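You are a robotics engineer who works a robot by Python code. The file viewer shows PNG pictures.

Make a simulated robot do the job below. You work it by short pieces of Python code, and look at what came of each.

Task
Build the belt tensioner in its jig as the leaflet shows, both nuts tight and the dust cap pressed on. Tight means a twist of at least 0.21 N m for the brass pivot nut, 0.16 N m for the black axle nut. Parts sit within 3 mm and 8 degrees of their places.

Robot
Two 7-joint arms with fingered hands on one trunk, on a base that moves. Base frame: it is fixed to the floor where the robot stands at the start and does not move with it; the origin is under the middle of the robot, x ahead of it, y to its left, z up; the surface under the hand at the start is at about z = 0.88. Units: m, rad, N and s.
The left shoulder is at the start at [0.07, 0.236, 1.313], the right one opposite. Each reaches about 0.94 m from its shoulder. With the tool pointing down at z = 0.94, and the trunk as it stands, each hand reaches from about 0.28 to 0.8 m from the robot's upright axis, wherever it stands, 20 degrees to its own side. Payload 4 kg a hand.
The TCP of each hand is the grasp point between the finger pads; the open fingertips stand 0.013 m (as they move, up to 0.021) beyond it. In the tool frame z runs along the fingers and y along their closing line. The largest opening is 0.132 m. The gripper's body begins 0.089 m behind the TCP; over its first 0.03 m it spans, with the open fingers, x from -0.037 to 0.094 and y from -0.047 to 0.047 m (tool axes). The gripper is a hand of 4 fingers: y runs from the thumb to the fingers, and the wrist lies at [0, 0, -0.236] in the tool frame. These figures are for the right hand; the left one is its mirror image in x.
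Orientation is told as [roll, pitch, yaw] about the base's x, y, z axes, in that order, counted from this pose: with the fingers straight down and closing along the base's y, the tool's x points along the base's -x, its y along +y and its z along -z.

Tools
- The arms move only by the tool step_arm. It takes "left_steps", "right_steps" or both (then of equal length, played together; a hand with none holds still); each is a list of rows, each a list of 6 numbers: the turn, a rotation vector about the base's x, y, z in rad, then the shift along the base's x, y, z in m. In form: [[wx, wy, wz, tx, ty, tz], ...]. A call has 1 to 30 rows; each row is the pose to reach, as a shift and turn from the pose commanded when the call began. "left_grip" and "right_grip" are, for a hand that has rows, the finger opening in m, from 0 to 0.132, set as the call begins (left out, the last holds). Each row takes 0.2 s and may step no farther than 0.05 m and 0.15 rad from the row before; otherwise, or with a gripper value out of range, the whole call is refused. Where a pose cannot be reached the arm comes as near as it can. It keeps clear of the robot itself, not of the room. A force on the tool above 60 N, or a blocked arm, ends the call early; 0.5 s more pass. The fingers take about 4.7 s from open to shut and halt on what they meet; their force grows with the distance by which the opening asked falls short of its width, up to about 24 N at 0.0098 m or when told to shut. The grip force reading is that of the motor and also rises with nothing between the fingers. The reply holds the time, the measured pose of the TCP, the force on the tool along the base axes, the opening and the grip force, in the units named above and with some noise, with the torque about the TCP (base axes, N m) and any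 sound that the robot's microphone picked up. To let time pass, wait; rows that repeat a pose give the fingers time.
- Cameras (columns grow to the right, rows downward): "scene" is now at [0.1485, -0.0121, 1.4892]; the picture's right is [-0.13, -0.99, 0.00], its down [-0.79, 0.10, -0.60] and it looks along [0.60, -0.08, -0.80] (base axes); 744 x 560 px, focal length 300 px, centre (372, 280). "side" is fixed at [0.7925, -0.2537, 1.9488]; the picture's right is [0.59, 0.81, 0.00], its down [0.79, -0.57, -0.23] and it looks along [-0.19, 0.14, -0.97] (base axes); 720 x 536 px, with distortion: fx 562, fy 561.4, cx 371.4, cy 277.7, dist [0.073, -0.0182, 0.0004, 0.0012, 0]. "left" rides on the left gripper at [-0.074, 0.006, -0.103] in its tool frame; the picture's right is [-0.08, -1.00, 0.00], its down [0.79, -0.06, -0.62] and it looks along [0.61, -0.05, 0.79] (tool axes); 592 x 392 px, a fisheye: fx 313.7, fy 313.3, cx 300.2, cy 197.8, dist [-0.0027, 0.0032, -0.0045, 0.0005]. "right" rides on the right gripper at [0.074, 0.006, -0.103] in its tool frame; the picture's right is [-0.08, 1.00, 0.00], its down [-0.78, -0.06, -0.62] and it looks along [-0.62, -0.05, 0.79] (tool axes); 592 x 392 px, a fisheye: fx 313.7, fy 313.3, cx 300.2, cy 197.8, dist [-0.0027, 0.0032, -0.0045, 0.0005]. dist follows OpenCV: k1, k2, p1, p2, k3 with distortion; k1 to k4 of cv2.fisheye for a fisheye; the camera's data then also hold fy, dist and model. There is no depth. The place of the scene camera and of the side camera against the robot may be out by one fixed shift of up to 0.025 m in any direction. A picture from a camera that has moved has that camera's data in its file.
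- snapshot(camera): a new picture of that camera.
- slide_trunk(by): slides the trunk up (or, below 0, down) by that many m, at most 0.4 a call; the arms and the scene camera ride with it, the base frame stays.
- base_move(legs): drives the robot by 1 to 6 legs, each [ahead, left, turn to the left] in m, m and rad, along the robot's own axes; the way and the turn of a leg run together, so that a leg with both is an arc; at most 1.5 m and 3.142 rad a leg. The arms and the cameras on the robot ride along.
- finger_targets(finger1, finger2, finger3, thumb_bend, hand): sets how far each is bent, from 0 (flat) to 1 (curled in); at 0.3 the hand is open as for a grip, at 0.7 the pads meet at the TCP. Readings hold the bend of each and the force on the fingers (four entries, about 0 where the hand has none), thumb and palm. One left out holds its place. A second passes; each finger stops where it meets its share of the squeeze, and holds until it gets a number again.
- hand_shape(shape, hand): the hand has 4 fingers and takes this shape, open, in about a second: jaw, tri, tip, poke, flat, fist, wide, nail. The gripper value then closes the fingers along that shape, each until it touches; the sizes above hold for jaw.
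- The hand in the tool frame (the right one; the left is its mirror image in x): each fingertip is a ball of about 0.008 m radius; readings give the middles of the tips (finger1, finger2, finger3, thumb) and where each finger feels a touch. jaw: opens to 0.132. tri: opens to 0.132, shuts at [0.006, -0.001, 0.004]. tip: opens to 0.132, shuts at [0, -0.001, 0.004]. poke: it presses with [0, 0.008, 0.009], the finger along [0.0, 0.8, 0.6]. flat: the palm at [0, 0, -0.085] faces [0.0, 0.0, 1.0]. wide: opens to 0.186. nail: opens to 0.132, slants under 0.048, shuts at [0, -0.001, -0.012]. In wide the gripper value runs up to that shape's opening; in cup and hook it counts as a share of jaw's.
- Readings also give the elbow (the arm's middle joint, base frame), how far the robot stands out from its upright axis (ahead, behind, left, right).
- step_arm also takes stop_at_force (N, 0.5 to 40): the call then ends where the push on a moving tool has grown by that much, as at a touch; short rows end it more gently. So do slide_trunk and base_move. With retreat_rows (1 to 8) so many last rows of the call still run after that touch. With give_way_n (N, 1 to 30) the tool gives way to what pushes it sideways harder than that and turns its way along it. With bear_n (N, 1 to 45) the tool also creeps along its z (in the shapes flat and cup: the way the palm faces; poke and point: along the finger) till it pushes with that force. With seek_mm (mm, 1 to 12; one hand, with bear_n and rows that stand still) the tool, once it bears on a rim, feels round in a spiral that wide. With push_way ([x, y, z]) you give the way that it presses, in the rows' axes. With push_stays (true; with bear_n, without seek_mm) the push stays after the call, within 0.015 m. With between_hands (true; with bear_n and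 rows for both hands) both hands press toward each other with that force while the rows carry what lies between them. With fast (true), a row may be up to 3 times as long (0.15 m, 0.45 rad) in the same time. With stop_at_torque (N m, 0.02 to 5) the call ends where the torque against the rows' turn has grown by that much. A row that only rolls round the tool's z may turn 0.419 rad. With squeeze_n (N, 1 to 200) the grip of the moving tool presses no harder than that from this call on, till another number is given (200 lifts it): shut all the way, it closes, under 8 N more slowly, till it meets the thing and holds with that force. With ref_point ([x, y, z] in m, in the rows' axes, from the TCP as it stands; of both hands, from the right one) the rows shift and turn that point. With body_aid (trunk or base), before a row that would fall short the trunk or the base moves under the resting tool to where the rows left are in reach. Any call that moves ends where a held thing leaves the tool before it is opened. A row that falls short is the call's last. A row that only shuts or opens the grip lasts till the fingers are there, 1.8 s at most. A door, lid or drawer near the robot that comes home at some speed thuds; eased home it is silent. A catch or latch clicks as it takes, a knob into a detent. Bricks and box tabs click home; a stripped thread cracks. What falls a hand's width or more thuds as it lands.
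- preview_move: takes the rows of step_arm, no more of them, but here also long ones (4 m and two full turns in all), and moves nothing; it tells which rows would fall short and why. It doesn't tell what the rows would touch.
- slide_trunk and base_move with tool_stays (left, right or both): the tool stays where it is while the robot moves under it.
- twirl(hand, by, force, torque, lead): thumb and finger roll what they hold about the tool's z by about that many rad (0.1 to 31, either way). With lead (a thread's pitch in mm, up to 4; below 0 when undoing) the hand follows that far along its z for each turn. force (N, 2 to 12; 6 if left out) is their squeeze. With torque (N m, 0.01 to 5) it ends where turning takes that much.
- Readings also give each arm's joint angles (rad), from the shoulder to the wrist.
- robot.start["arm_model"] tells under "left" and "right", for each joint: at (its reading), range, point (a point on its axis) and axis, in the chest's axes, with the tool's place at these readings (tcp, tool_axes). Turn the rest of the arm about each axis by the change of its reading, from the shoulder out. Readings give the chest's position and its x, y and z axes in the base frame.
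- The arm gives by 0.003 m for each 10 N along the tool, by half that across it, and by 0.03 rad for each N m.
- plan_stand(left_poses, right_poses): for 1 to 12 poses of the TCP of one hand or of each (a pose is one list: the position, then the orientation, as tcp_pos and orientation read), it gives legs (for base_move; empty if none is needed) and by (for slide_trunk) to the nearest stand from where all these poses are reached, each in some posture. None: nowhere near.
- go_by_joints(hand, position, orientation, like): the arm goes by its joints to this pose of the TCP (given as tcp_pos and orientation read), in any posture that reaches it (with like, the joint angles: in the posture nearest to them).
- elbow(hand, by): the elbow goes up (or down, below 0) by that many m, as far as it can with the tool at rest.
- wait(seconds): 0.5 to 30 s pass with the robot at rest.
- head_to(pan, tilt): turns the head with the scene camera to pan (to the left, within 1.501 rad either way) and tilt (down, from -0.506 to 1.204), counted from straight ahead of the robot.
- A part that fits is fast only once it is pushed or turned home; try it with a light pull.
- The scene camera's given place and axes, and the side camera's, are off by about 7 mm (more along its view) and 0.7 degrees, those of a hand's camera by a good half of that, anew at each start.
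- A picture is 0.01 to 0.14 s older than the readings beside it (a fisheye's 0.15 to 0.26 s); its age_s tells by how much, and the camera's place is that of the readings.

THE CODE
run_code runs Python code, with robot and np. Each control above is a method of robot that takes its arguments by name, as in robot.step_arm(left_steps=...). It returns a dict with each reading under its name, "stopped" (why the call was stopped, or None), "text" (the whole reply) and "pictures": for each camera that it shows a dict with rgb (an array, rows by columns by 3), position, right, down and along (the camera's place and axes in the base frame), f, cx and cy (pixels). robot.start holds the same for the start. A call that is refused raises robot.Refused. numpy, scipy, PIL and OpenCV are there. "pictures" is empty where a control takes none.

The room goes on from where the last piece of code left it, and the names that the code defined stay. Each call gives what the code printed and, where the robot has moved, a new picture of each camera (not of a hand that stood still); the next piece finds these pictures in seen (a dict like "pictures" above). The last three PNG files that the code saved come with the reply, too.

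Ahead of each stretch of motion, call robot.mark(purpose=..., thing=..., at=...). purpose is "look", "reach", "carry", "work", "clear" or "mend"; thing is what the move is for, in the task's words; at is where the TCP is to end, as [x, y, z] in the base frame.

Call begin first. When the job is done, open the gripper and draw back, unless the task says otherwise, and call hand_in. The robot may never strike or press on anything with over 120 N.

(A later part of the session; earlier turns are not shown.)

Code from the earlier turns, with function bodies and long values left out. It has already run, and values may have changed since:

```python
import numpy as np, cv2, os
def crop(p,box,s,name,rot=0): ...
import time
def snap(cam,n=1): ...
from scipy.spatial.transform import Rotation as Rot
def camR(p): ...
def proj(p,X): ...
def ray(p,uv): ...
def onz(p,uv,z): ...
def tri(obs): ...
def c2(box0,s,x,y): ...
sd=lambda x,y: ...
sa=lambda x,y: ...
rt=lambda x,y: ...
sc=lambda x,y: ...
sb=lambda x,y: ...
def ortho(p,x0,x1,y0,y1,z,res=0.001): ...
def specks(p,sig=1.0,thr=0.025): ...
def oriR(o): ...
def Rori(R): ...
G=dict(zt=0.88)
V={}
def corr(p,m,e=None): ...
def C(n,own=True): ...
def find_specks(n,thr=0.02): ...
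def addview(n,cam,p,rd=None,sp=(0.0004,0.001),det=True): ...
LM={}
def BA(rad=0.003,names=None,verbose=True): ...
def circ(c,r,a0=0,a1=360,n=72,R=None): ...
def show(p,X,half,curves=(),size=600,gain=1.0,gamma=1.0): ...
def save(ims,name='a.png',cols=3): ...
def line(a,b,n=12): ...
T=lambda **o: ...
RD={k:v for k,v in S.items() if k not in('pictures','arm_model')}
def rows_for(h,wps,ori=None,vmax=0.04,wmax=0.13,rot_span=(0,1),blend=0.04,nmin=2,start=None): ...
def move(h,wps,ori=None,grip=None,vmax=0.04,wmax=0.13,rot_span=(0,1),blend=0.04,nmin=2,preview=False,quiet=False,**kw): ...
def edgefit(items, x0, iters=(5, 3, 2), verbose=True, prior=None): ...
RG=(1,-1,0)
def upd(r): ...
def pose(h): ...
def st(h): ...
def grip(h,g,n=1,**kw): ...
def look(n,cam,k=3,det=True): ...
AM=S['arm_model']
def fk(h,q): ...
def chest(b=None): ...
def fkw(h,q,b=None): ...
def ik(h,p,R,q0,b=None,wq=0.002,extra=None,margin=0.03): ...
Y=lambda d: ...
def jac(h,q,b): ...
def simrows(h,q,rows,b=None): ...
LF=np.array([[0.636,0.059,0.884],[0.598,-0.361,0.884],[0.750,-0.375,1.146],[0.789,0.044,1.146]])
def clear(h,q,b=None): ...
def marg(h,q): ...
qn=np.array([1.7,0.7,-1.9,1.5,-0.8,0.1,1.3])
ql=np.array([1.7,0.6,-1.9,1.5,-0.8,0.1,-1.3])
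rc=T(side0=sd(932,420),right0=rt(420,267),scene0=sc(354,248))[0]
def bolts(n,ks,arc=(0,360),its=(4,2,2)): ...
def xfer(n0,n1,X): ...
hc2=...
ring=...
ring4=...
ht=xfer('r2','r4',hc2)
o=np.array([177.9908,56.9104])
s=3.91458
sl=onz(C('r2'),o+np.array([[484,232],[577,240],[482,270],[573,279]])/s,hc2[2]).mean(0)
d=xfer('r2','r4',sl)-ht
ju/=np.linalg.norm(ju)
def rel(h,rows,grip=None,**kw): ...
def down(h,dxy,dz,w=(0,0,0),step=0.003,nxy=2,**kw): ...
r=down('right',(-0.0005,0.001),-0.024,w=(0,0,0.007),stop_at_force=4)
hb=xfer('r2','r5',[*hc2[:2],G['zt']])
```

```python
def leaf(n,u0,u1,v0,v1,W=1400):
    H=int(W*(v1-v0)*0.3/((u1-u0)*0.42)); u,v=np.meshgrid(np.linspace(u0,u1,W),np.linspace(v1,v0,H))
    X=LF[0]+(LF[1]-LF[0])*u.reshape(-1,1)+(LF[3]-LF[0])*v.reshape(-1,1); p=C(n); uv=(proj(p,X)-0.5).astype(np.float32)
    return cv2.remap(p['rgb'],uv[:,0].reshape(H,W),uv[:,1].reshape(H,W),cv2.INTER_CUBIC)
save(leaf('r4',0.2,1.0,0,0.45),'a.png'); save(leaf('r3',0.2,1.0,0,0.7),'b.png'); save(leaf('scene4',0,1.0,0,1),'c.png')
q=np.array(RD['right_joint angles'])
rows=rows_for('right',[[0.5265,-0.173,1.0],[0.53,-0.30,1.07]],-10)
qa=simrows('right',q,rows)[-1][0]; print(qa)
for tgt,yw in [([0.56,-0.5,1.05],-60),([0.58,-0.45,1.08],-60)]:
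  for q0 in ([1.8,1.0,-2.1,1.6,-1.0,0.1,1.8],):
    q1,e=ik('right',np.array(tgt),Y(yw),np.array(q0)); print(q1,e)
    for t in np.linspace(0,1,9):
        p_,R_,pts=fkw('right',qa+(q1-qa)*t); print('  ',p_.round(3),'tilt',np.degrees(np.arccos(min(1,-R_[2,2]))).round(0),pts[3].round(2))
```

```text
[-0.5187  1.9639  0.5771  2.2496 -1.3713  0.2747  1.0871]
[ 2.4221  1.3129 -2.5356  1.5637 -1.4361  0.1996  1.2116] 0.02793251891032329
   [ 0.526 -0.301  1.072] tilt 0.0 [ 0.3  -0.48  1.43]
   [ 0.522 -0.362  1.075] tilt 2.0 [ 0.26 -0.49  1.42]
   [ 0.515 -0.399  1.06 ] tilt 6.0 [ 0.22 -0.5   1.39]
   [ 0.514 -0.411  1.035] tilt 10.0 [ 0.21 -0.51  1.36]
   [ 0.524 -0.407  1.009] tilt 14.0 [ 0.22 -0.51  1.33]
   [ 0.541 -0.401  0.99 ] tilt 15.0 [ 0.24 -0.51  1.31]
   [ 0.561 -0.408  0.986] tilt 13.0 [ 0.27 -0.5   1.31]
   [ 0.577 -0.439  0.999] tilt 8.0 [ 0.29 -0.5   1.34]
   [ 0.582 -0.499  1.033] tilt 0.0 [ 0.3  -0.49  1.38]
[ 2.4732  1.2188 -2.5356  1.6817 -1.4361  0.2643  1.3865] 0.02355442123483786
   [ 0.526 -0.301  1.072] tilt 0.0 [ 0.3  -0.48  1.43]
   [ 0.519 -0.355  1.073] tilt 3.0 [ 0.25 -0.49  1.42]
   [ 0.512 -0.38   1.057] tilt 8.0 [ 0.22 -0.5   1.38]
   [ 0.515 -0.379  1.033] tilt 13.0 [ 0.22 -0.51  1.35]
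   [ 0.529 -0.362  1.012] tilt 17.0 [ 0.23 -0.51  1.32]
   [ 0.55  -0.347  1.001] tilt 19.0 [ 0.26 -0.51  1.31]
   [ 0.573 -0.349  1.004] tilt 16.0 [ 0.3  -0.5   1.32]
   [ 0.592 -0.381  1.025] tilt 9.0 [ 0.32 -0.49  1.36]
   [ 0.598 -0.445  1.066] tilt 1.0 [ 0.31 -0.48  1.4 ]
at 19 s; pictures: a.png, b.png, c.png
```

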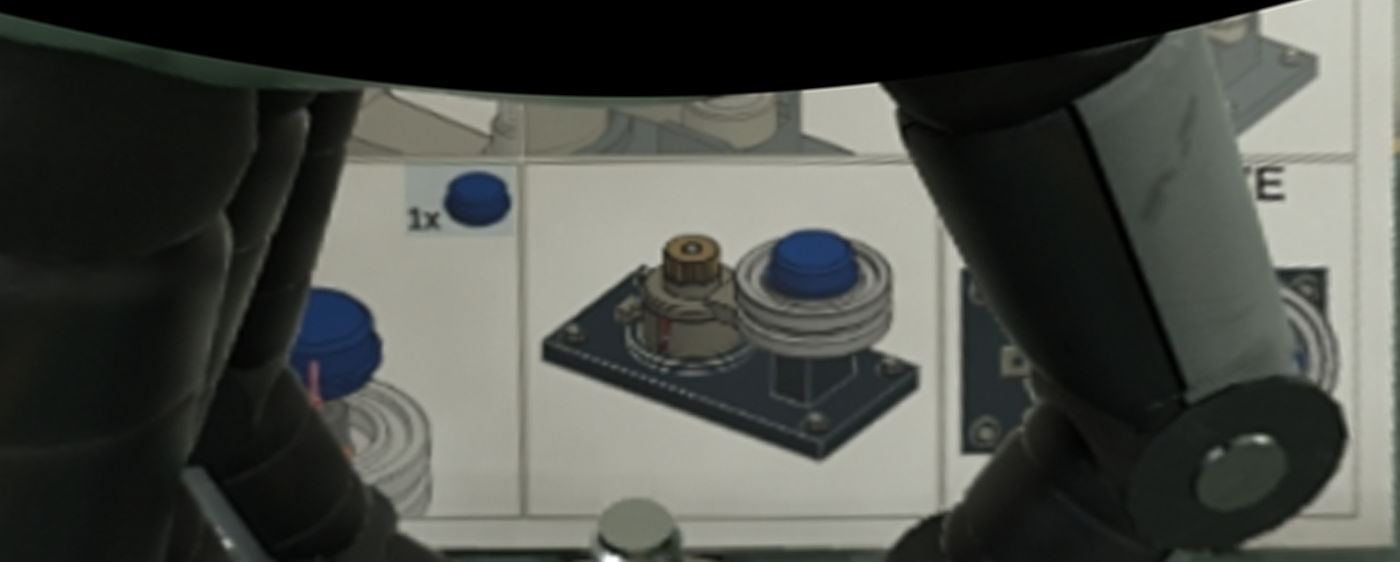

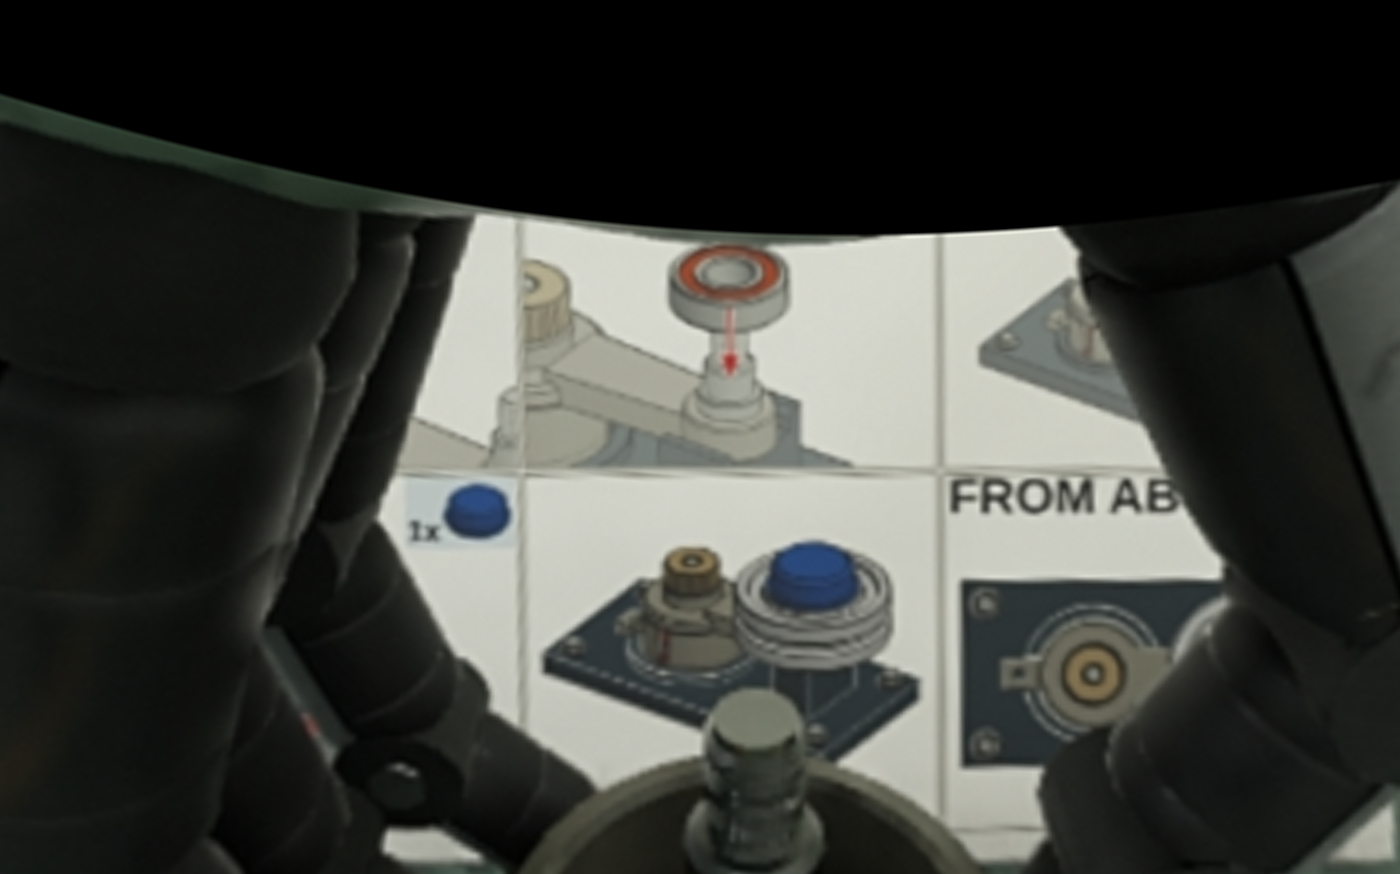

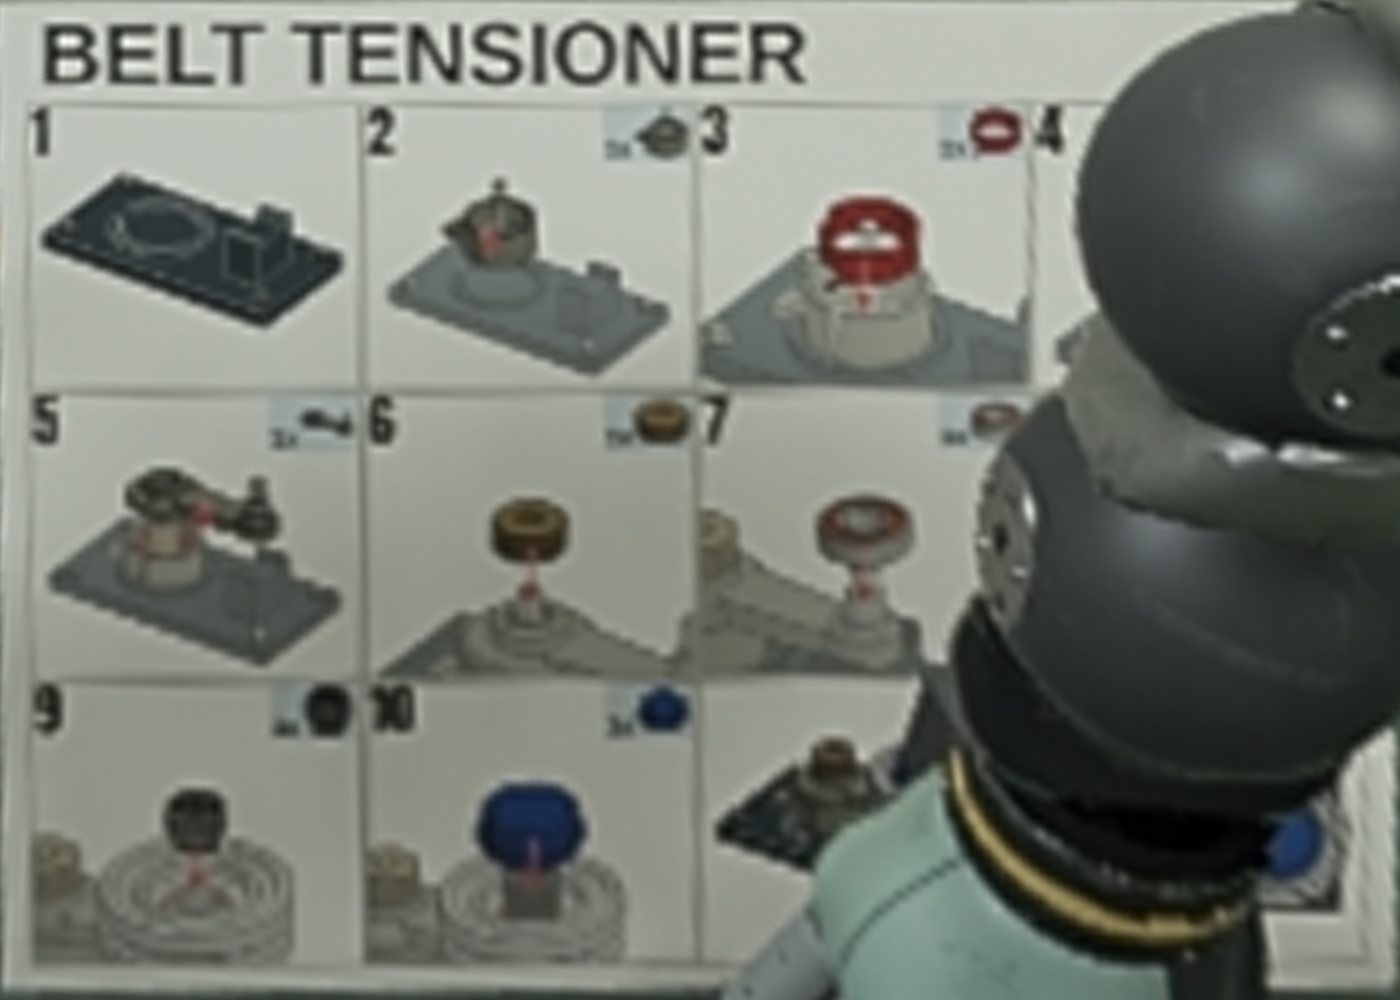

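```python
def best(h,p,R,b,q0,want=0.3):
    rg=np.array(AM[h]['range'])
    ex=lambda q,pts:0.02*np.maximum(0,want-np.minimum(q-rg[:,0],rg[:,1]-q)-np.array([0,0,0,0,0,0,9]))**2/want
    return ik(h,np.array(p),R,q0,b,wq=0.0002,extra=ex,margin=0.0)
PO=[('spring','right',[0.866,-0.308,0.905],-110,qn),('side','right',[0.78,-0.49,0.97],-90,qn),('jigR','right',[0.526,-0.174,0.99],34,qn),('nut','left',[0.941,0.102,0.895],0,ql),('pulley','left',[0.828,0.224,0.9],0,ql),('arm','left',[0.55,0.252,0.9],0,ql),('armup','left',[0.55,0.252,1.0],0,ql),('axle','left',[0.512,-0.26,0.95],0,ql),('axleup','left',[0.512,-0.26,1.02],0,ql)]
t=time.time()
for b in [(0.28,-0.15,0,0.08),(0.28,-0.12,0,0.08),(0.28,-0.10,0,0.1),(0.27,-0.08,-0.1,0.1),(0.27,-0.12,-0.1,0.1),(0.29,-0.15,0.1,0.1),(0.29,-0.12,0,0.13)]:
    s_=''
    for nm,h,p_,yw,q0 in PO:
        q1,e=best(h,p_,Y(yw),b,q0); s_+=f" {nm} {marg(h,q1):.2f}"+(f"(e{e:.3f})" if e>0.002 else "")+(f"[{clear(h,q1,b)[:3].min():.3f}]" if nm in('spring','nut') else "")
    print(b,s_)
print(time.time()-t)
```

```text
(0.28, -0.15, 0, 0.08)  spring 0.29[0.037] side 0.29 jigR 0.16 nut 0.29[0.090] pulley 0.29 arm 0.30 armup 0.10 axle 0.11 axleup 0.10
(0.28, -0.12, 0, 0.08)  spring 0.29[0.037] side 0.29 jigR 0.09 nut 0.29[0.092] pulley 0.29 arm 0.26 armup 0.04 axle 0.05 axleup 0.04
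(0.28, -0.1, 0, 0.1)  spring 0.30[0.037] side 0.33 jigR 0.10 nut 0.28[0.091] pulley 0.29 arm 0.28 armup 0.05 axle 0.02 axleup 0.00
(0.27, -0.08, -0.1, 0.1)  spring 0.29[0.037] side 0.32 jigR 0.14 nut 0.29[0.098] pulley 0.29 arm 0.24 armup 0.01 axle 0.06 axleup 0.04
(0.27, -0.12, -0.1, 0.1)  spring 0.29[0.037] side 0.31 jigR 0.22 nut 0.29[0.097] pulley 0.29 arm 0.29 armup 0.07 axle 0.13 axleup 0.13
(0.29, -0.15, 0.1, 0.1)  spring 0.31[0.037] side 0.33 jigR 0.12 nut 0.28[0.078] pulley 0.29 arm 0.29 armup 0.16 axle 0.04 axleup 0.02
(0.29, -0.12, 0, 0.13)  spring 0.33[0.037] side 0.38 jigR 0.18 nut 0.28[0.094] pulley 0.29 arm 0.29 armup 0.12 axle 0.06 axleup 0.03
5.554227352142334
at 19 s; pictures: none, as the robot has not moved
```

```python
B=(0.275,-0.16,0,0.12)
def simmove(h,q,wps,ori,b=None,pr=True,**kw):
    p0,R_,_=fkw(h,q,b); rows=rows_for(h,wps,ori,start=(p0,R_),**kw); o=simrows(h,q,rows,b)
    cl=np.array([clear(h,a,b) for a,e in o])
    if pr: print(' rows',len(rows),'err',round(max(e for a,e in o),4),'marg',min(marg(h,a) for a,e in o).round(2),'clr',cl.min(0).round(3),'q',o[-1][0].round(2),'elbow',fkw(h,o[-1][0],b)[2][3].round(2))
    return o[-1][0]
qa=simmove('right',q,[[0.5265,-0.173,1.0],[0.52,-0.29,1.06]],-10)
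q1,e=best('right',[0.58,-0.40,1.0],Y(-50),None,np.array([2.2,1.0,-2.3,1.6,-1.2,0.1,1.5])); print(q1,e,marg('right',q1))
for t in np.linspace(0,1,9):
    p_,R_,pts=fkw('right',qa+(q1-qa)*t); print('  ',p_.round(3),'tilt',np.degrees(np.arccos(min(1,-R_[2,2]))).round(0),pts[3].round(2),clear('right',qa+(q1-qa)*t).min().round(3))
print(fkw('right',q1,B)[0])
q2=simmove('right',q1,[[0.845,-0.49,0.99],[0.866,-0.308,0.96]],-120,B,blend=0.08,rot_span=(0,0.6))
q3=simmove('right',q2,[[0.866,-0.308,0.905]],-120,B)
q4=simmove('right',q3,[[0.866,-0.308,0.95],[0.845,-0.49,0.98],[0.62,-0.48,1.0],[0.526,-0.30,1.0],[0.526,-0.173,0.99]],24,B,blend=0.08,rot_span=(0.3,0.9))
q5=simmove('right',q4,[[0.526,-0.173,0.93]],24,B)
```

```text
rows 9 err 0.0 marg 0.05 clr [0.215 0.177 0.105 0.193 0.097] q [-0.55  1.97  0.58  2.29 -1.34  0.25  1.13] elbow [ 0.31 -0.48  1.43]
[ 2.2473  1.2784 -2.4014  1.8446 -1.3532  0.1275  1.3734] 0.00020127809100476158 0.11284018545521568
   [ 0.52 -0.29  1.06] tilt 0.0 [ 0.31 -0.48  1.43] 0.157
   [ 0.514 -0.343  1.059] tilt 2.0 [ 0.26 -0.49  1.42] 0.148
   [ 0.506 -0.369  1.044] tilt 6.0 [ 0.23 -0.5   1.39] 0.139
   [ 0.505 -0.371  1.02 ] tilt 10.0 [ 0.22 -0.51  1.35] 0.124
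   [ 0.515 -0.356  0.996] tilt 14.0 [ 0.23 -0.51  1.32] 0.103
   [ 0.53  -0.339  0.979] tilt 15.0 [ 0.25 -0.51  1.31] 0.08
   [ 0.549 -0.334  0.971] tilt 13.0 [ 0.28 -0.5   1.31] 0.059
   [ 0.567 -0.352  0.977] tilt 8.0 [ 0.31 -0.5   1.33] 0.042
   [ 0.58 -0.4   1.  ] tilt 0.0 [ 0.32 -0.49  1.37] 0.035
[ 0.7206 -0.6331  1.1216]
 rows 19 err 0.0 marg 0.13 clr [0.125 0.075 0.037 0.081 0.01 ] q [ 1.44  0.36 -1.9   1.24 -1.18  0.01  2.99] elbow [ 0.68 -0.49  1.38]
 rows 2 err 0.0 marg 0.33 clr [0.082 0.057 0.037 0.096 0.01 ] q [ 1.35  0.31 -1.94  1.11 -1.09 -0.    2.94] elbow [ 0.68 -0.47  1.35]
 rows 36 err 0.0 marg 0.04 clr [0.085 0.059 0.037 0.009 0.009] q [ 1.45  0.06 -1.98  2.23 -1.31 -0.35  1.73] elbow [ 0.69 -0.39  1.38]
 rows 2 err 0.0 marg 0.2 clr [0.153 0.174 0.103 0.185 0.075] q [ 1.33  0.06 -2.08  2.09 -1.22 -0.46  1.59] elbow [ 0.68 -0.39  1.34]
at 19 s; pictures: none, as the robot has not moved
```

```python
def go(h,wps,ori=None,**kw):
    pk={k:v for k,v in kw.items() if k in('vmax','wmax','rot_span','blend','nmin')}
    rows=rows_for(h,wps,ori,**pk); r=robot.preview_move(**{h+'_steps':rows.round(5).tolist()})
    assert 'every row is in reach' in r['text'],r['text']
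    return move(h,wps,ori,**kw)
robot.mark(purpose='clear',thing='housing',at=[0.51,-0.29,1.06])
r=grip('right',0.074)
r=go('right',[[0.5265,-0.173,1.01],[0.51,-0.29,1.06]],-10,rot_span=(0.4,1))
look('r6','right'); look('side6','side'); look('scene6','scene')
q=np.array(RD['right_joint angles'])
q1,e=best('right',[0.56,-0.39,1.01],Y(-50),None,np.array([2.2,1.0,-2.3,1.6,-1.2,0.1,1.5])); print(q1,e,marg('right',q1))
for t in np.linspace(0,1,9):
    p_,R_,pts=fkw('right',q+(q1-q)*t); print('  ',p_.round(3),'tilt',np.degrees(np.arccos(min(1,-R_[2,2]))).round(0),pts[3].round(2),clear('right',q+(q1-q)*t).min().round(3))
hcj=np.array([0.5265,-0.1725,0.925])
save([show(n,hcj,0.06,[circ(hcj,0.0287)],size=600,gain=1.4) for n in('r6','side6','scene6')])
```

```text
time_s: 20.8 | tcp_pos: [0.5269, -0.1737, 0.9216] | orientation: [-0.001, -0.004, 0.005] | contact_force: [0.1, -0.1, 0.7] | mean force: [0.23, 0.18, 0.35] | wrist_torque: [0.03, 0.02, -0.02] | finger_gap: 0.0744 | gripper_force: 0.2 | shape: jaw | bend: [0.48, 0.47, 0.48, 0.48] | finger forces: [0.0, 0.0, 0.0, 0.0, 0.0, 0.0] | fingertips: [[0.0231, 0.0445, 0.0047], [-0.0001, 0.0461, 0.0048], [-0.0231, 0.0453, 0.0047], [0.0002, -0.0479, 0.0029]] | joint angles: [-1.117, 2.377, 0.677, 2.267, -0.932, -0.093, 1.319] | elbow: [0.4555, -0.3897, 1.4051] | right joints allow a turn about the tool's z of: [1.571, -4.363] | stopped: None | camtcp None
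time_s: 23.8 | tcp_pos: [0.5094, -0.289, 1.0604] | orientation: [0.005, -0.002, -0.177] | contact_force: [-0.3, 1.0, 0.2] | wrist_torque: [-0.03, 0.01, 0.02] | finger_gap: 0.0735 | gripper_force: 0.0 | shape: jaw | bend: [0.48, 0.48, 0.48, 0.48] | finger forces: [0.0, 0.0, 0.0, 0.0, 0.0, 0.1] | fingertips: [[0.0231, 0.0445, 0.0047], [-0.0007, 0.0445, 0.005], [-0.0231, 0.0453, 0.0047], [-0.0003, -0.0475, 0.0034]] | joint angles: [-0.391, 2.019, 0.387, 2.34, -1.241, 0.264, 1.162] | elbow: [0.2957, -0.469, 1.4496] | right joints allow a turn about the tool's z of: [1.745, -4.189] | stopped: None | camtcp None
r6 camtcp [ 0.511  -0.2884  1.0592] read [0.5094, -0.289, 1.0604]
[ 2.3263  1.3223 -2.4299  1.9362 -1.3994  0.1155  1.4189] 0.00041533616821574703 0.06663044133588314
   [ 0.506 -0.288  1.061] tilt 0.0 [ 0.3  -0.47  1.45] 0.17
   [ 0.501 -0.339  1.062] tilt 3.0 [ 0.25 -0.49  1.43] 0.161
   [ 0.495 -0.363  1.048] tilt 7.0 [ 0.21 -0.5   1.4 ] 0.152
   [ 0.495 -0.364  1.026] tilt 11.0 [ 0.2  -0.51  1.36] 0.138
   [ 0.503 -0.35   1.004] tilt 14.0 [ 0.21 -0.51  1.33] 0.118
   [ 0.518 -0.334  0.989] tilt 15.0 [ 0.23 -0.51  1.31] 0.098
   [ 0.534 -0.329  0.983] tilt 13.0 [ 0.26 -0.51  1.31] 0.079
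   [ 0.55  -0.346  0.989] tilt 8.0 [ 0.29 -0.5   1.33] 0.064
   [ 0.56 -0.39  1.01] tilt 0.0 [ 0.3  -0.49  1.37] 0.058
at 24 s; pictures: scene, right, side, a.png
```

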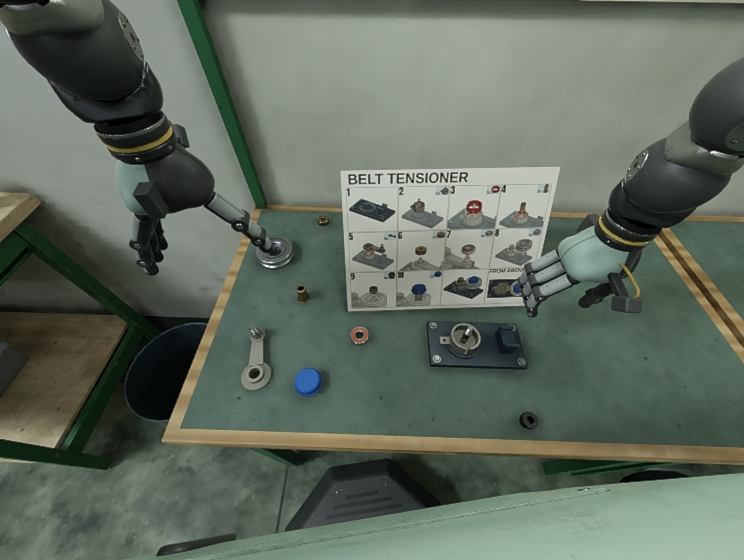

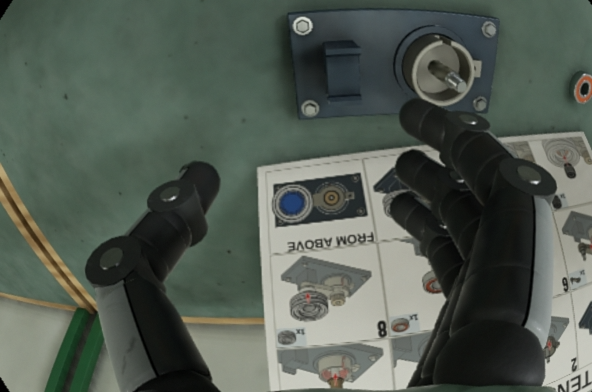

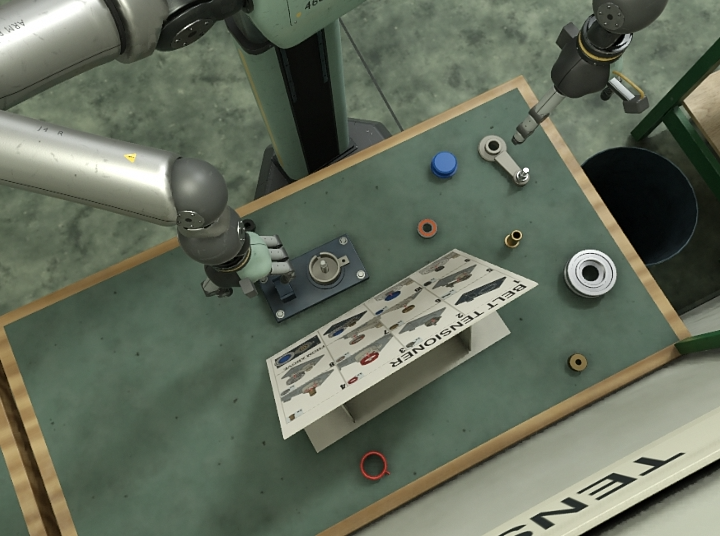

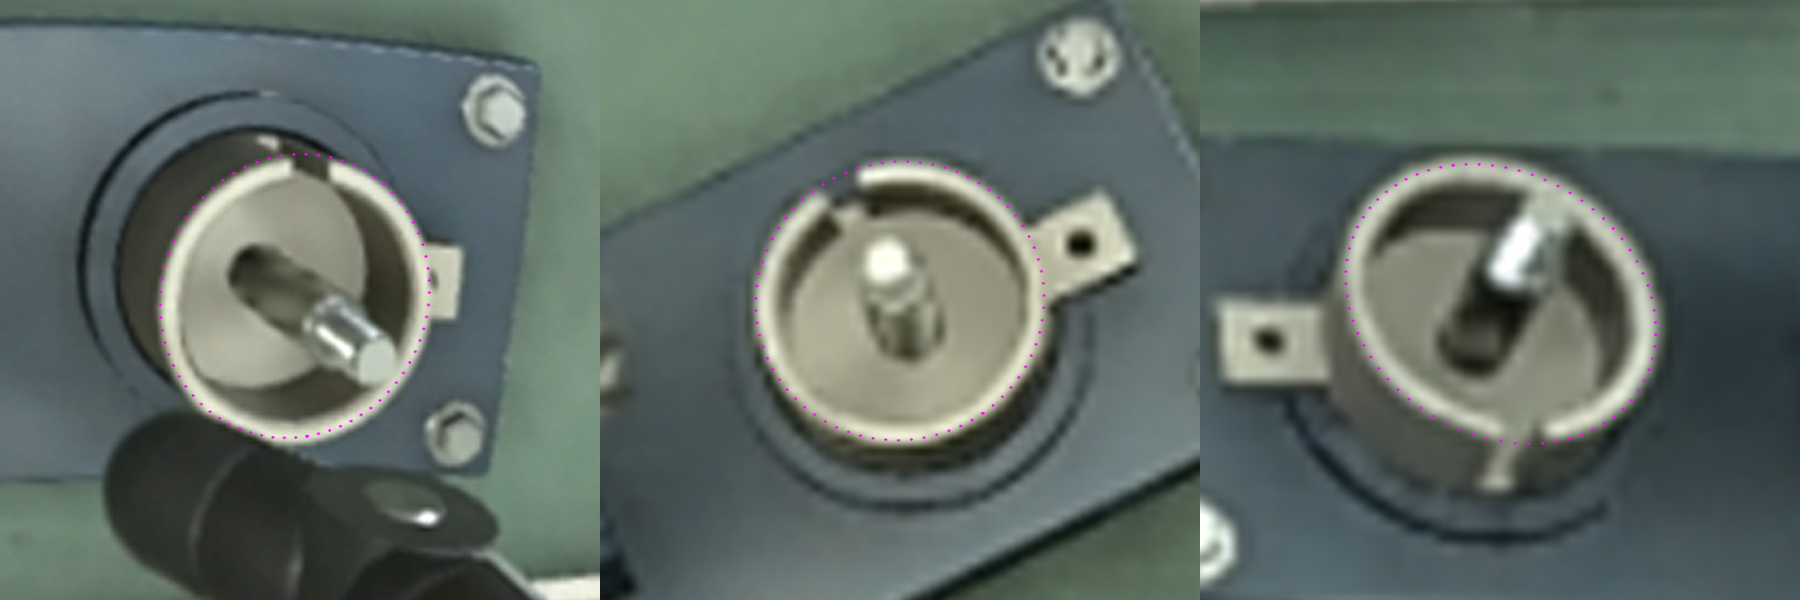

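```python
q1,e=best('right',[0.57,-0.39,1.0],Y(-50),None,np.array([2.2,1.0,-2.3,1.6,-1.2,0.1,1.5])); print(q1,e,marg('right',q1))
robot.mark(purpose='reach',thing='red spring',at=[0.866,-0.308,0.905])
r=upd(robot.go_by_joints(hand='right',position=[0.57,-0.39,1.0],orientation=[0,0,float(np.radians(-50))],like=q1.tolist())); st('right')
print(RD['chest position'])
```

```text
[ 2.2625  1.2943 -2.4058  1.9002 -1.3614  0.1132  1.4132] 0.00023263625464638472 0.10465318552731717
time_s: 30.0 | tcp_pos: [0.5692, -0.3909, 0.9984] | orientation: [-0.001, 0.003, -0.871] | contact_force: [-0.1, 0.0, 0.8] | wrist_torque: [-0.01, -0.03, 0.03] | finger_gap: 0.0735 | gripper_force: 0.1 | shape: jaw | bend: [0.48, 0.48, 0.48, 0.48] | finger forces: [0.0, 0.0, 0.1, 0.0, 0.0, 0.0] | fingertips: [[0.0231, 0.0445, 0.0047], [-0.0007, 0.0445, 0.005], [-0.0231, 0.0453, 0.0047], [-0.0003, -0.0475, 0.0034]] | joint angles: [2.26, 1.311, -2.391, 1.909, -1.379, 0.106, 1.408] | elbow: [0.3067, -0.4919, 1.3657] | stopped: None | camtcp None
[0.1435, 0.0722, 1.3129]
at 30 s; pictures: scene, right, side
```

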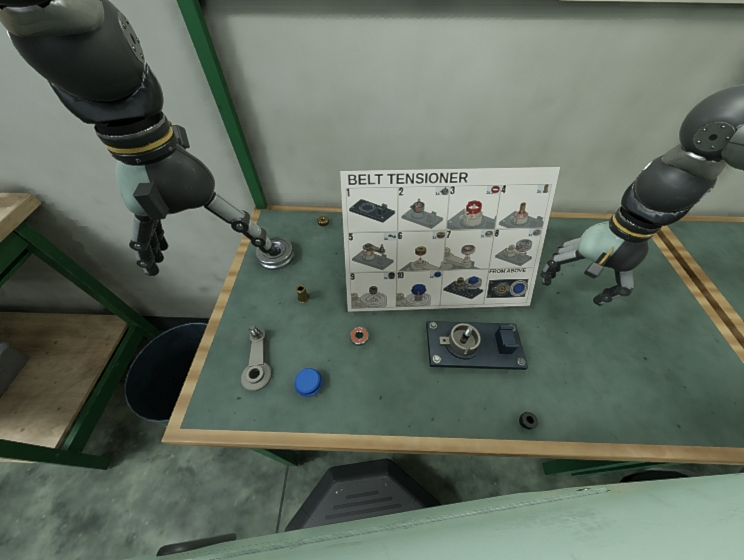

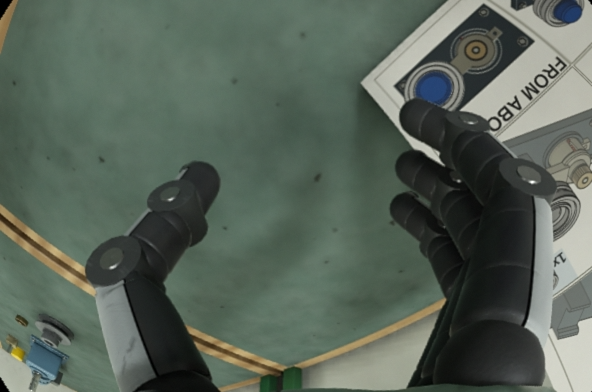

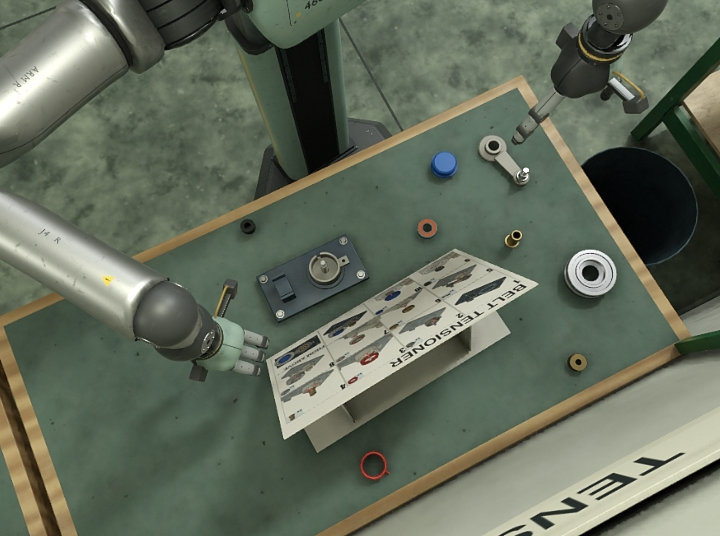

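```python
look('r7','right')
r=upd(robot.slide_trunk(by=0.12,tool_stays='right')); st('right'); print(RD['chest position'],RD['left_tcp_pos'])
look('scene7','scene'); look('l7','left')
q=np.array(RD['right_joint angles'])
for t in np.linspace(0,0.5,6): print(clear('right',q,(0.1414+0.134*t,0.074-0.234*t,0,0.12)).round(3))
crop(V['scene7']['p'],(150,0,744,200),2.5,'a.png')
```

```text
r7 camtcp [ 0.57   -0.3902  0.9987] read [0.5692, -0.3909, 0.9984]
time_s: 32.2 | tcp_pos: [0.5693, -0.3901, 0.9992] | orientation: [-0.002, 0.003, -0.871] | contact_force: [-0.5, 0.0, -0.1] | wrist_torque: [0.0, -0.02, 0.03] | finger_gap: 0.0735 | gripper_force: 0.1 | shape: jaw | bend: [0.48, 0.48, 0.48, 0.48] | finger forces: [0.0, 0.0, 0.0, 0.0, 0.0, 0.0] | fingertips: [[0.0231, 0.0445, 0.0047], [-0.0007, 0.0445, 0.005], [-0.0231, 0.0453, 0.0047], [-0.0003, -0.0475, 0.0034]] | joint angles: [1.957, 1.223, -2.47, 1.812, -1.025, 0.003, 1.398] | elbow: [0.3454, -0.4824, 1.463] | stopped: None | camtcp None
[0.1427, 0.0725, 1.4329] [0.5959, 0.2368, 1.2807]
l7 camtcp [0.5962 0.2357 1.2805] read [0.5959, 0.2368, 1.2807]
[0.205 0.156 0.086 0.148 0.043]
[0.198 0.147 0.08  0.134 0.03 ]
[0.194 0.142 0.079 0.122 0.027]
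[0.193 0.14  0.084 0.113 0.037]
[0.194 0.143 0.093 0.109 0.055]
[0.199 0.149 0.106 0.11  0.077]
at 32 s; pictures: scene, left, side, a.png
```

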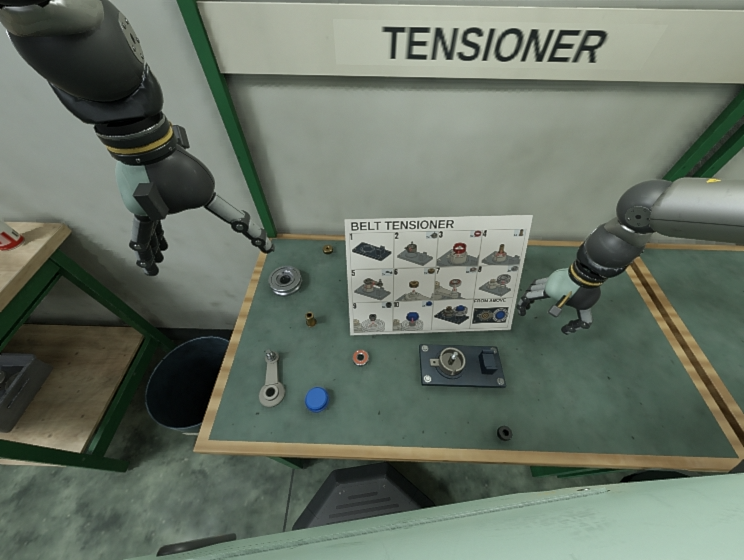

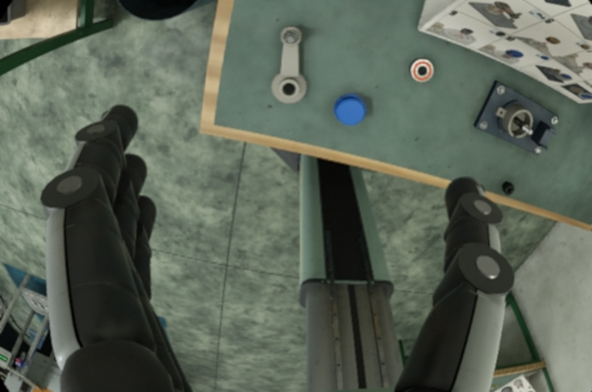

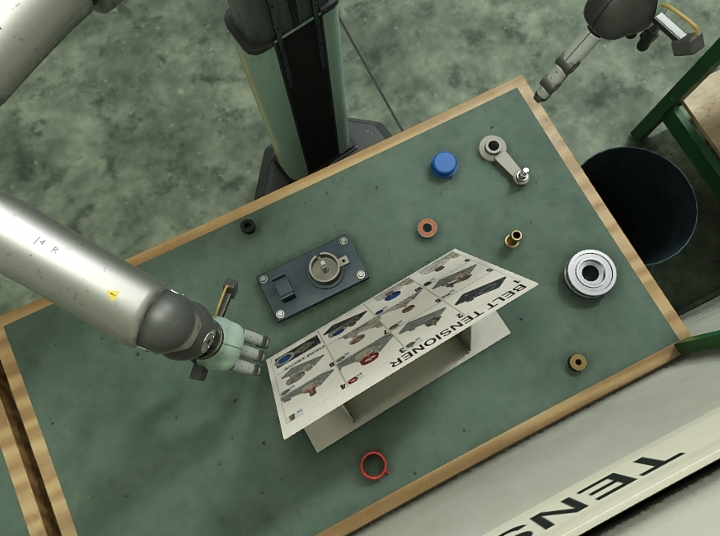

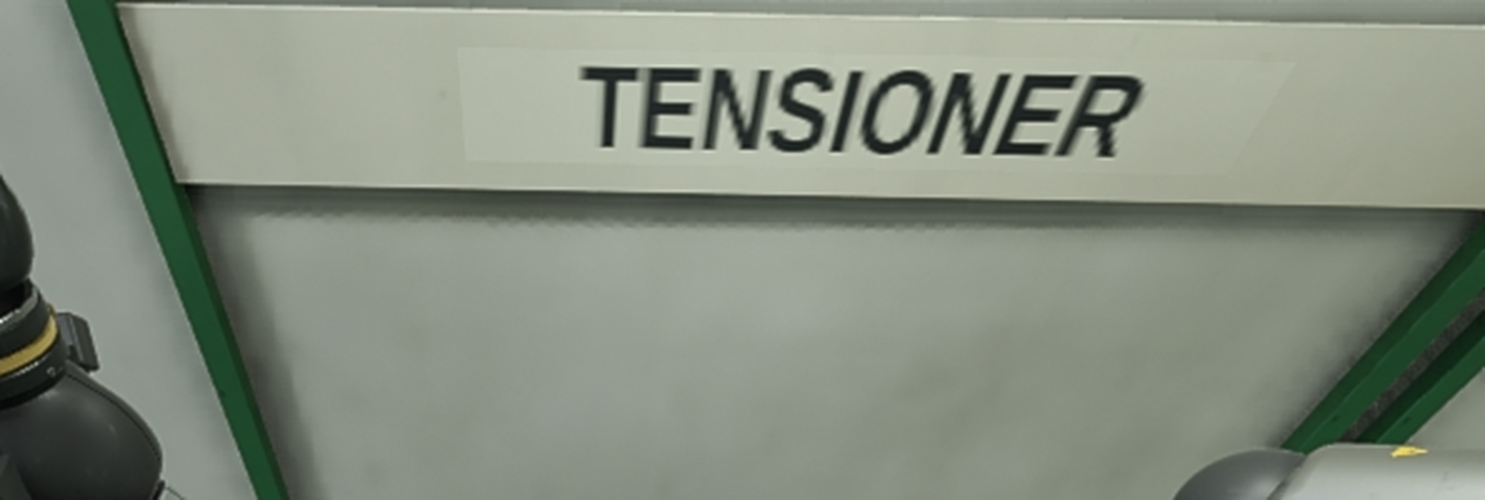

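```python
Xs,res=T(scene7=(150+610/2.5,146/2.5),side6=(1250/2,913/2)); print(Xs,res)
nb=np.array([np.cos(np.radians(-9.6)),np.sin(np.radians(-9.6)),0]); p=C('scene7')
for uv in [(221,73),(500,78),(740,83),(200,2)]:
    d=ray(p,uv)[0]; print(p['position']+d*((Xs-p['position'])@nb)/(d@nb))
assert Xs[0]>0.9
bx,by,bh=RD['robot x, y, heading']; d=Rot.from_euler('z',-bh).as_matrix()[:2,:2]@[B[0]-bx,B[1]-by]; print(d)
r=upd(robot.base_move(legs=[[float(d[0]),float(d[1]),0]])); st('right'); print(RD['robot x, y, heading'],RD['chest position'],RD['left_tcp_pos'])
look('r8','right'); look('scene8','scene'); look('l8','left')
```

```text
[ 0.9649 -0.0836  1.3839] [array([1.7, 0.9]), array([ 4., -1.])]
[1.024  0.2656 1.3535]
[ 0.9298 -0.2915  1.3563]
[ 0.8512 -0.756   1.3574]
[1.023  0.2595 1.4618]
[ 0.1351 -0.2331]
time_s: 34.7 | tcp_pos: [0.7058, -0.6264, 0.9997] | orientation: [-0.001, 0.003, -0.871] | contact_force: [-0.3, -0.1, 0.0] | wrist_torque: [0.0, 0.0, 0.02] | finger_gap: 0.0735 | gripper_force: 0.1 | shape: jaw | bend: [0.48, 0.48, 0.48, 0.48] | finger forces: [0.1, 0.0, 0.1, 0.0, 0.0, 0.0] | fingertips: [[0.0231, 0.0445, 0.0047], [-0.0007, 0.0445, 0.005], [-0.0231, 0.0453, 0.0047], [-0.0003, -0.0475, 0.0034]] | joint angles: [1.962, 1.227, -2.47, 1.813, -1.03, 0.005, 1.398] | elbow: [0.4774, -0.7232, 1.4602] | stopped: None | camtcp None
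[0.2733, -0.1635, -0.003] [0.2792, -0.1651, 1.4322] [0.731, 0.0005, 1.2801]
r8 camtcp [ 0.7057 -0.629   0.9972] read [0.7058, -0.6264, 0.9997]
l8 camtcp [ 0.7313 -0.001   1.2804] read [0.731, 0.0005, 1.2801]
at 35 s; pictures: scene, right, left, side
```

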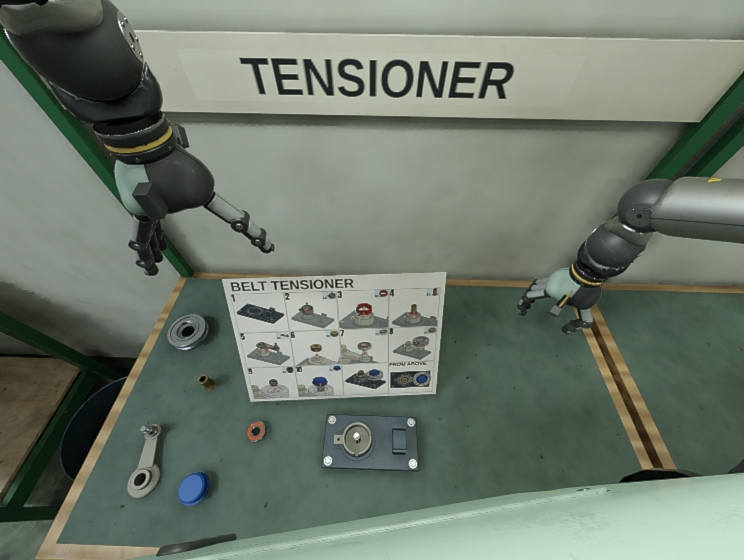

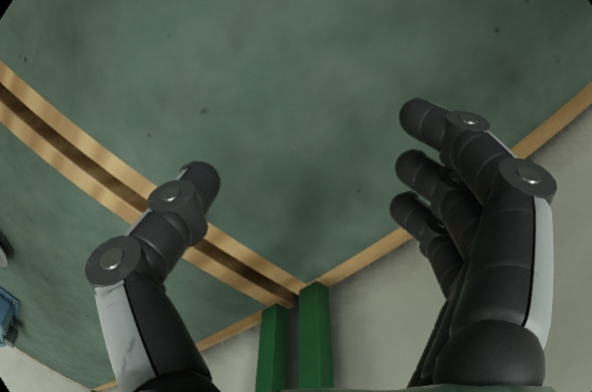

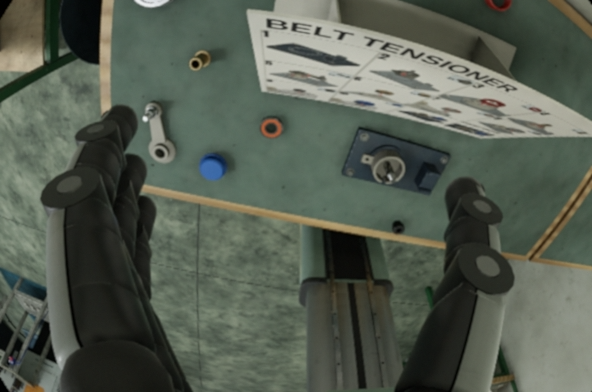

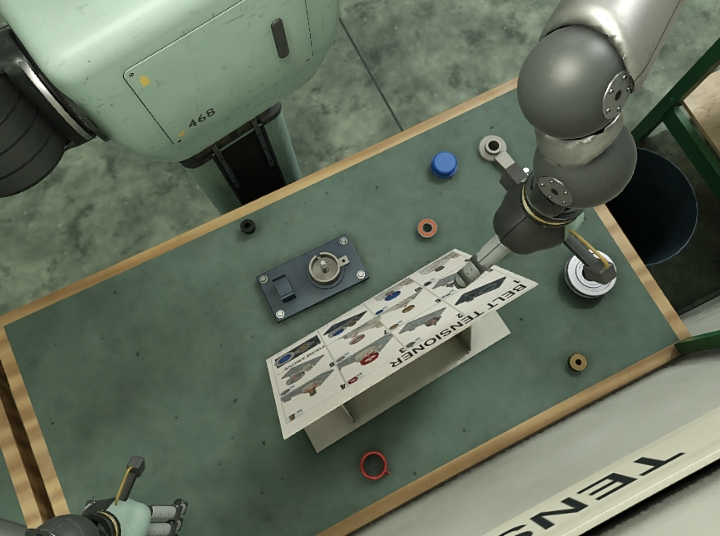

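```python
for n in ['side1','scene1']: V[n]['skip']=True
bolts('r6',['bNR','bNL','bFR','bFL']); bolts('scene8',['bNR','bNL','bFR','bFL'],its=(2,2))
NB=lambda:[n for n in V if not V[n].get('skip') and (len(V[n]['sp']) or V[n]['obs'])]
t=time.time(); BA(0.003,NB(),verbose=False); BA(0.002,NB()); print(time.time()-t)
save([show('side6',[0.80,-0.31,0.885],0.1,size=800,gain=1.5),show('l8',[0.80,-0.31,0.885],0.1,size=800,gain=1.5)]); 
print('rib',onz(C('side6'),[(355,422),(470,352)],0.886))
sp=edgefit([('side6',lambda x:circ([x[0],x[1],0.893],x[2],45,370),-1,RG),('side0',lambda x:circ([x[0],x[1],0.893],x[2],45,370),-1,RG)],[0.866,-0.308,0.025],iters=(3,2))
q=np.array(RD['right_joint angles'])
q2=simmove('right',q,[[0.84,-0.49,0.98],[0.87,-0.308,0.955]],-112,None,blend=0.08,rot_span=(0,0.6))
q3=simmove('right',q2,[[0.866,-0.308,0.905]],-112)
```

```text
r6 bNR [ 0.4 -0.2]
r6 bNL [0.4 0.3]
r6 bFR [ 0.3 -0. ]
r6 bFL [ 0.6 -0. ]
scene8 bNR [-0.4  0. ]
scene8 bNL [-0.6 -0.8]
scene8 bFR [-0.6  0.1]
scene8 bFL [-0.7 -1.2]
side [-2.4  4.1  1.9  0.5 -0.   5.9] +- [1.  1.3 1.9 1.  0.8 1.1]
scene [  6.6   8.5   9.1 -10.5   9.5  -0.8] +- [0.6 1.2 1.5 0.7 0.9 1. ]
left [ 0.1 -2.5  1.8  7.4 -0.7 -7.1] +- [0.8 1.3 1.5 1.4 1.2 1.1]
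right [-1.6  3.6 -0.2  0.7 -6.7 -1. ] +- [0.4 1.1 1.4 0.6 0.8 0.9]
zt 0.8814 +- 0.0017 tracks 215
  scene0 116 med px 0.16 [-0.3  0.3 -0.1 -0.2 -0.2 -0. ]
  side0 136 med px 0.11 [ 0.  0.  0.  0. -0. -0.]
  left0 18 med px 0.09 [-0.5  0.3 -0.2  0.5  0.7 -0.5]
  right0 57 med px 0.15 [ 0.6 -0.1  0.9  0.6 -1.1 -0.5]
  r1 27 med px 0.13 [ 0.1 -0.3 -0.5 -0.5  0.2 -0.1]
  r2 14 med px 0.22 [-0.5 -0.2  0.1 -0.7  0.7 -0.5]
  r3 27 med px 0.13 [ 0.   0.2 -0.8 -0.8  0.7 -0.2]
  r4 16 med px 0.13 [-0.7 -0.3  0.4 -1.3  1.1  1.2]
  l4 21 med px 0.12 [-0.1 -0.5  0.6 -0.9  0.5  0.4]
  scene4 116 med px 0.14 [ 0.1 -0.1  0.   0.2  0.  -0.1]
  r5 9 med px 0.12 [ 0.5 -0.1  0.2 -0.3 -0.1  0.3]
  r6 39 med px 0.12 [-0.5 -0.1 -0.3 -0.4  0.6 -0.4]
  side6 125 med px 0.1 [-0. -0. -0. -0.  0.  0.]
  scene6 110 med px 0.14 [ 0.1 -0.  -0.   0.  -0.1 -0. ]
  r7 32 med px 0.22 [ 0.8  0.6 -0.2  1.6 -2.7  0.2]
  scene7 102 med px 0.16 [ 0.1  0.2  0.1 -0.1  0.1  0. ]
  l7 15 med px 0.21 [ 0.5  0.  -0.8  0.5 -1.6  0.5]
  r8 21 med px 0.12 [-0.2  0.5  0.2  0.5  0.1 -0.2]
  scene8 92 med px 0.15 [ 0.  -0.4  0.1 -0.1  0.3  0.1]
  l8 27 med px 0.17 [ 0.2  0.2  0.4  0.1  0.2 -0.3]
1.8798754215240479
rib [[ 0.7886 -0.2928  0.886 ]
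 [ 0.813  -0.0448  0.886 ]]
fit [0.86781, -0.309, 0.02392] n 144 med 0.04
 rows 17 err 0.0 marg 0.1 clr [0.119 0.075 0.041 0.08  0.01 ] q [ 1.52  0.3  -2.08  1.22 -1.06  0.13  2.92] elbow [ 0.68 -0.48  1.4 ]
 rows 2 err 0.0 marg 0.44 clr [0.081 0.057 0.037 0.086 0.007] q [ 1.43  0.26 -2.11  1.13 -0.99  0.11  2.89] elbow [ 0.68 -0.46  1.37]
at 35 s; pictures: a.png
```

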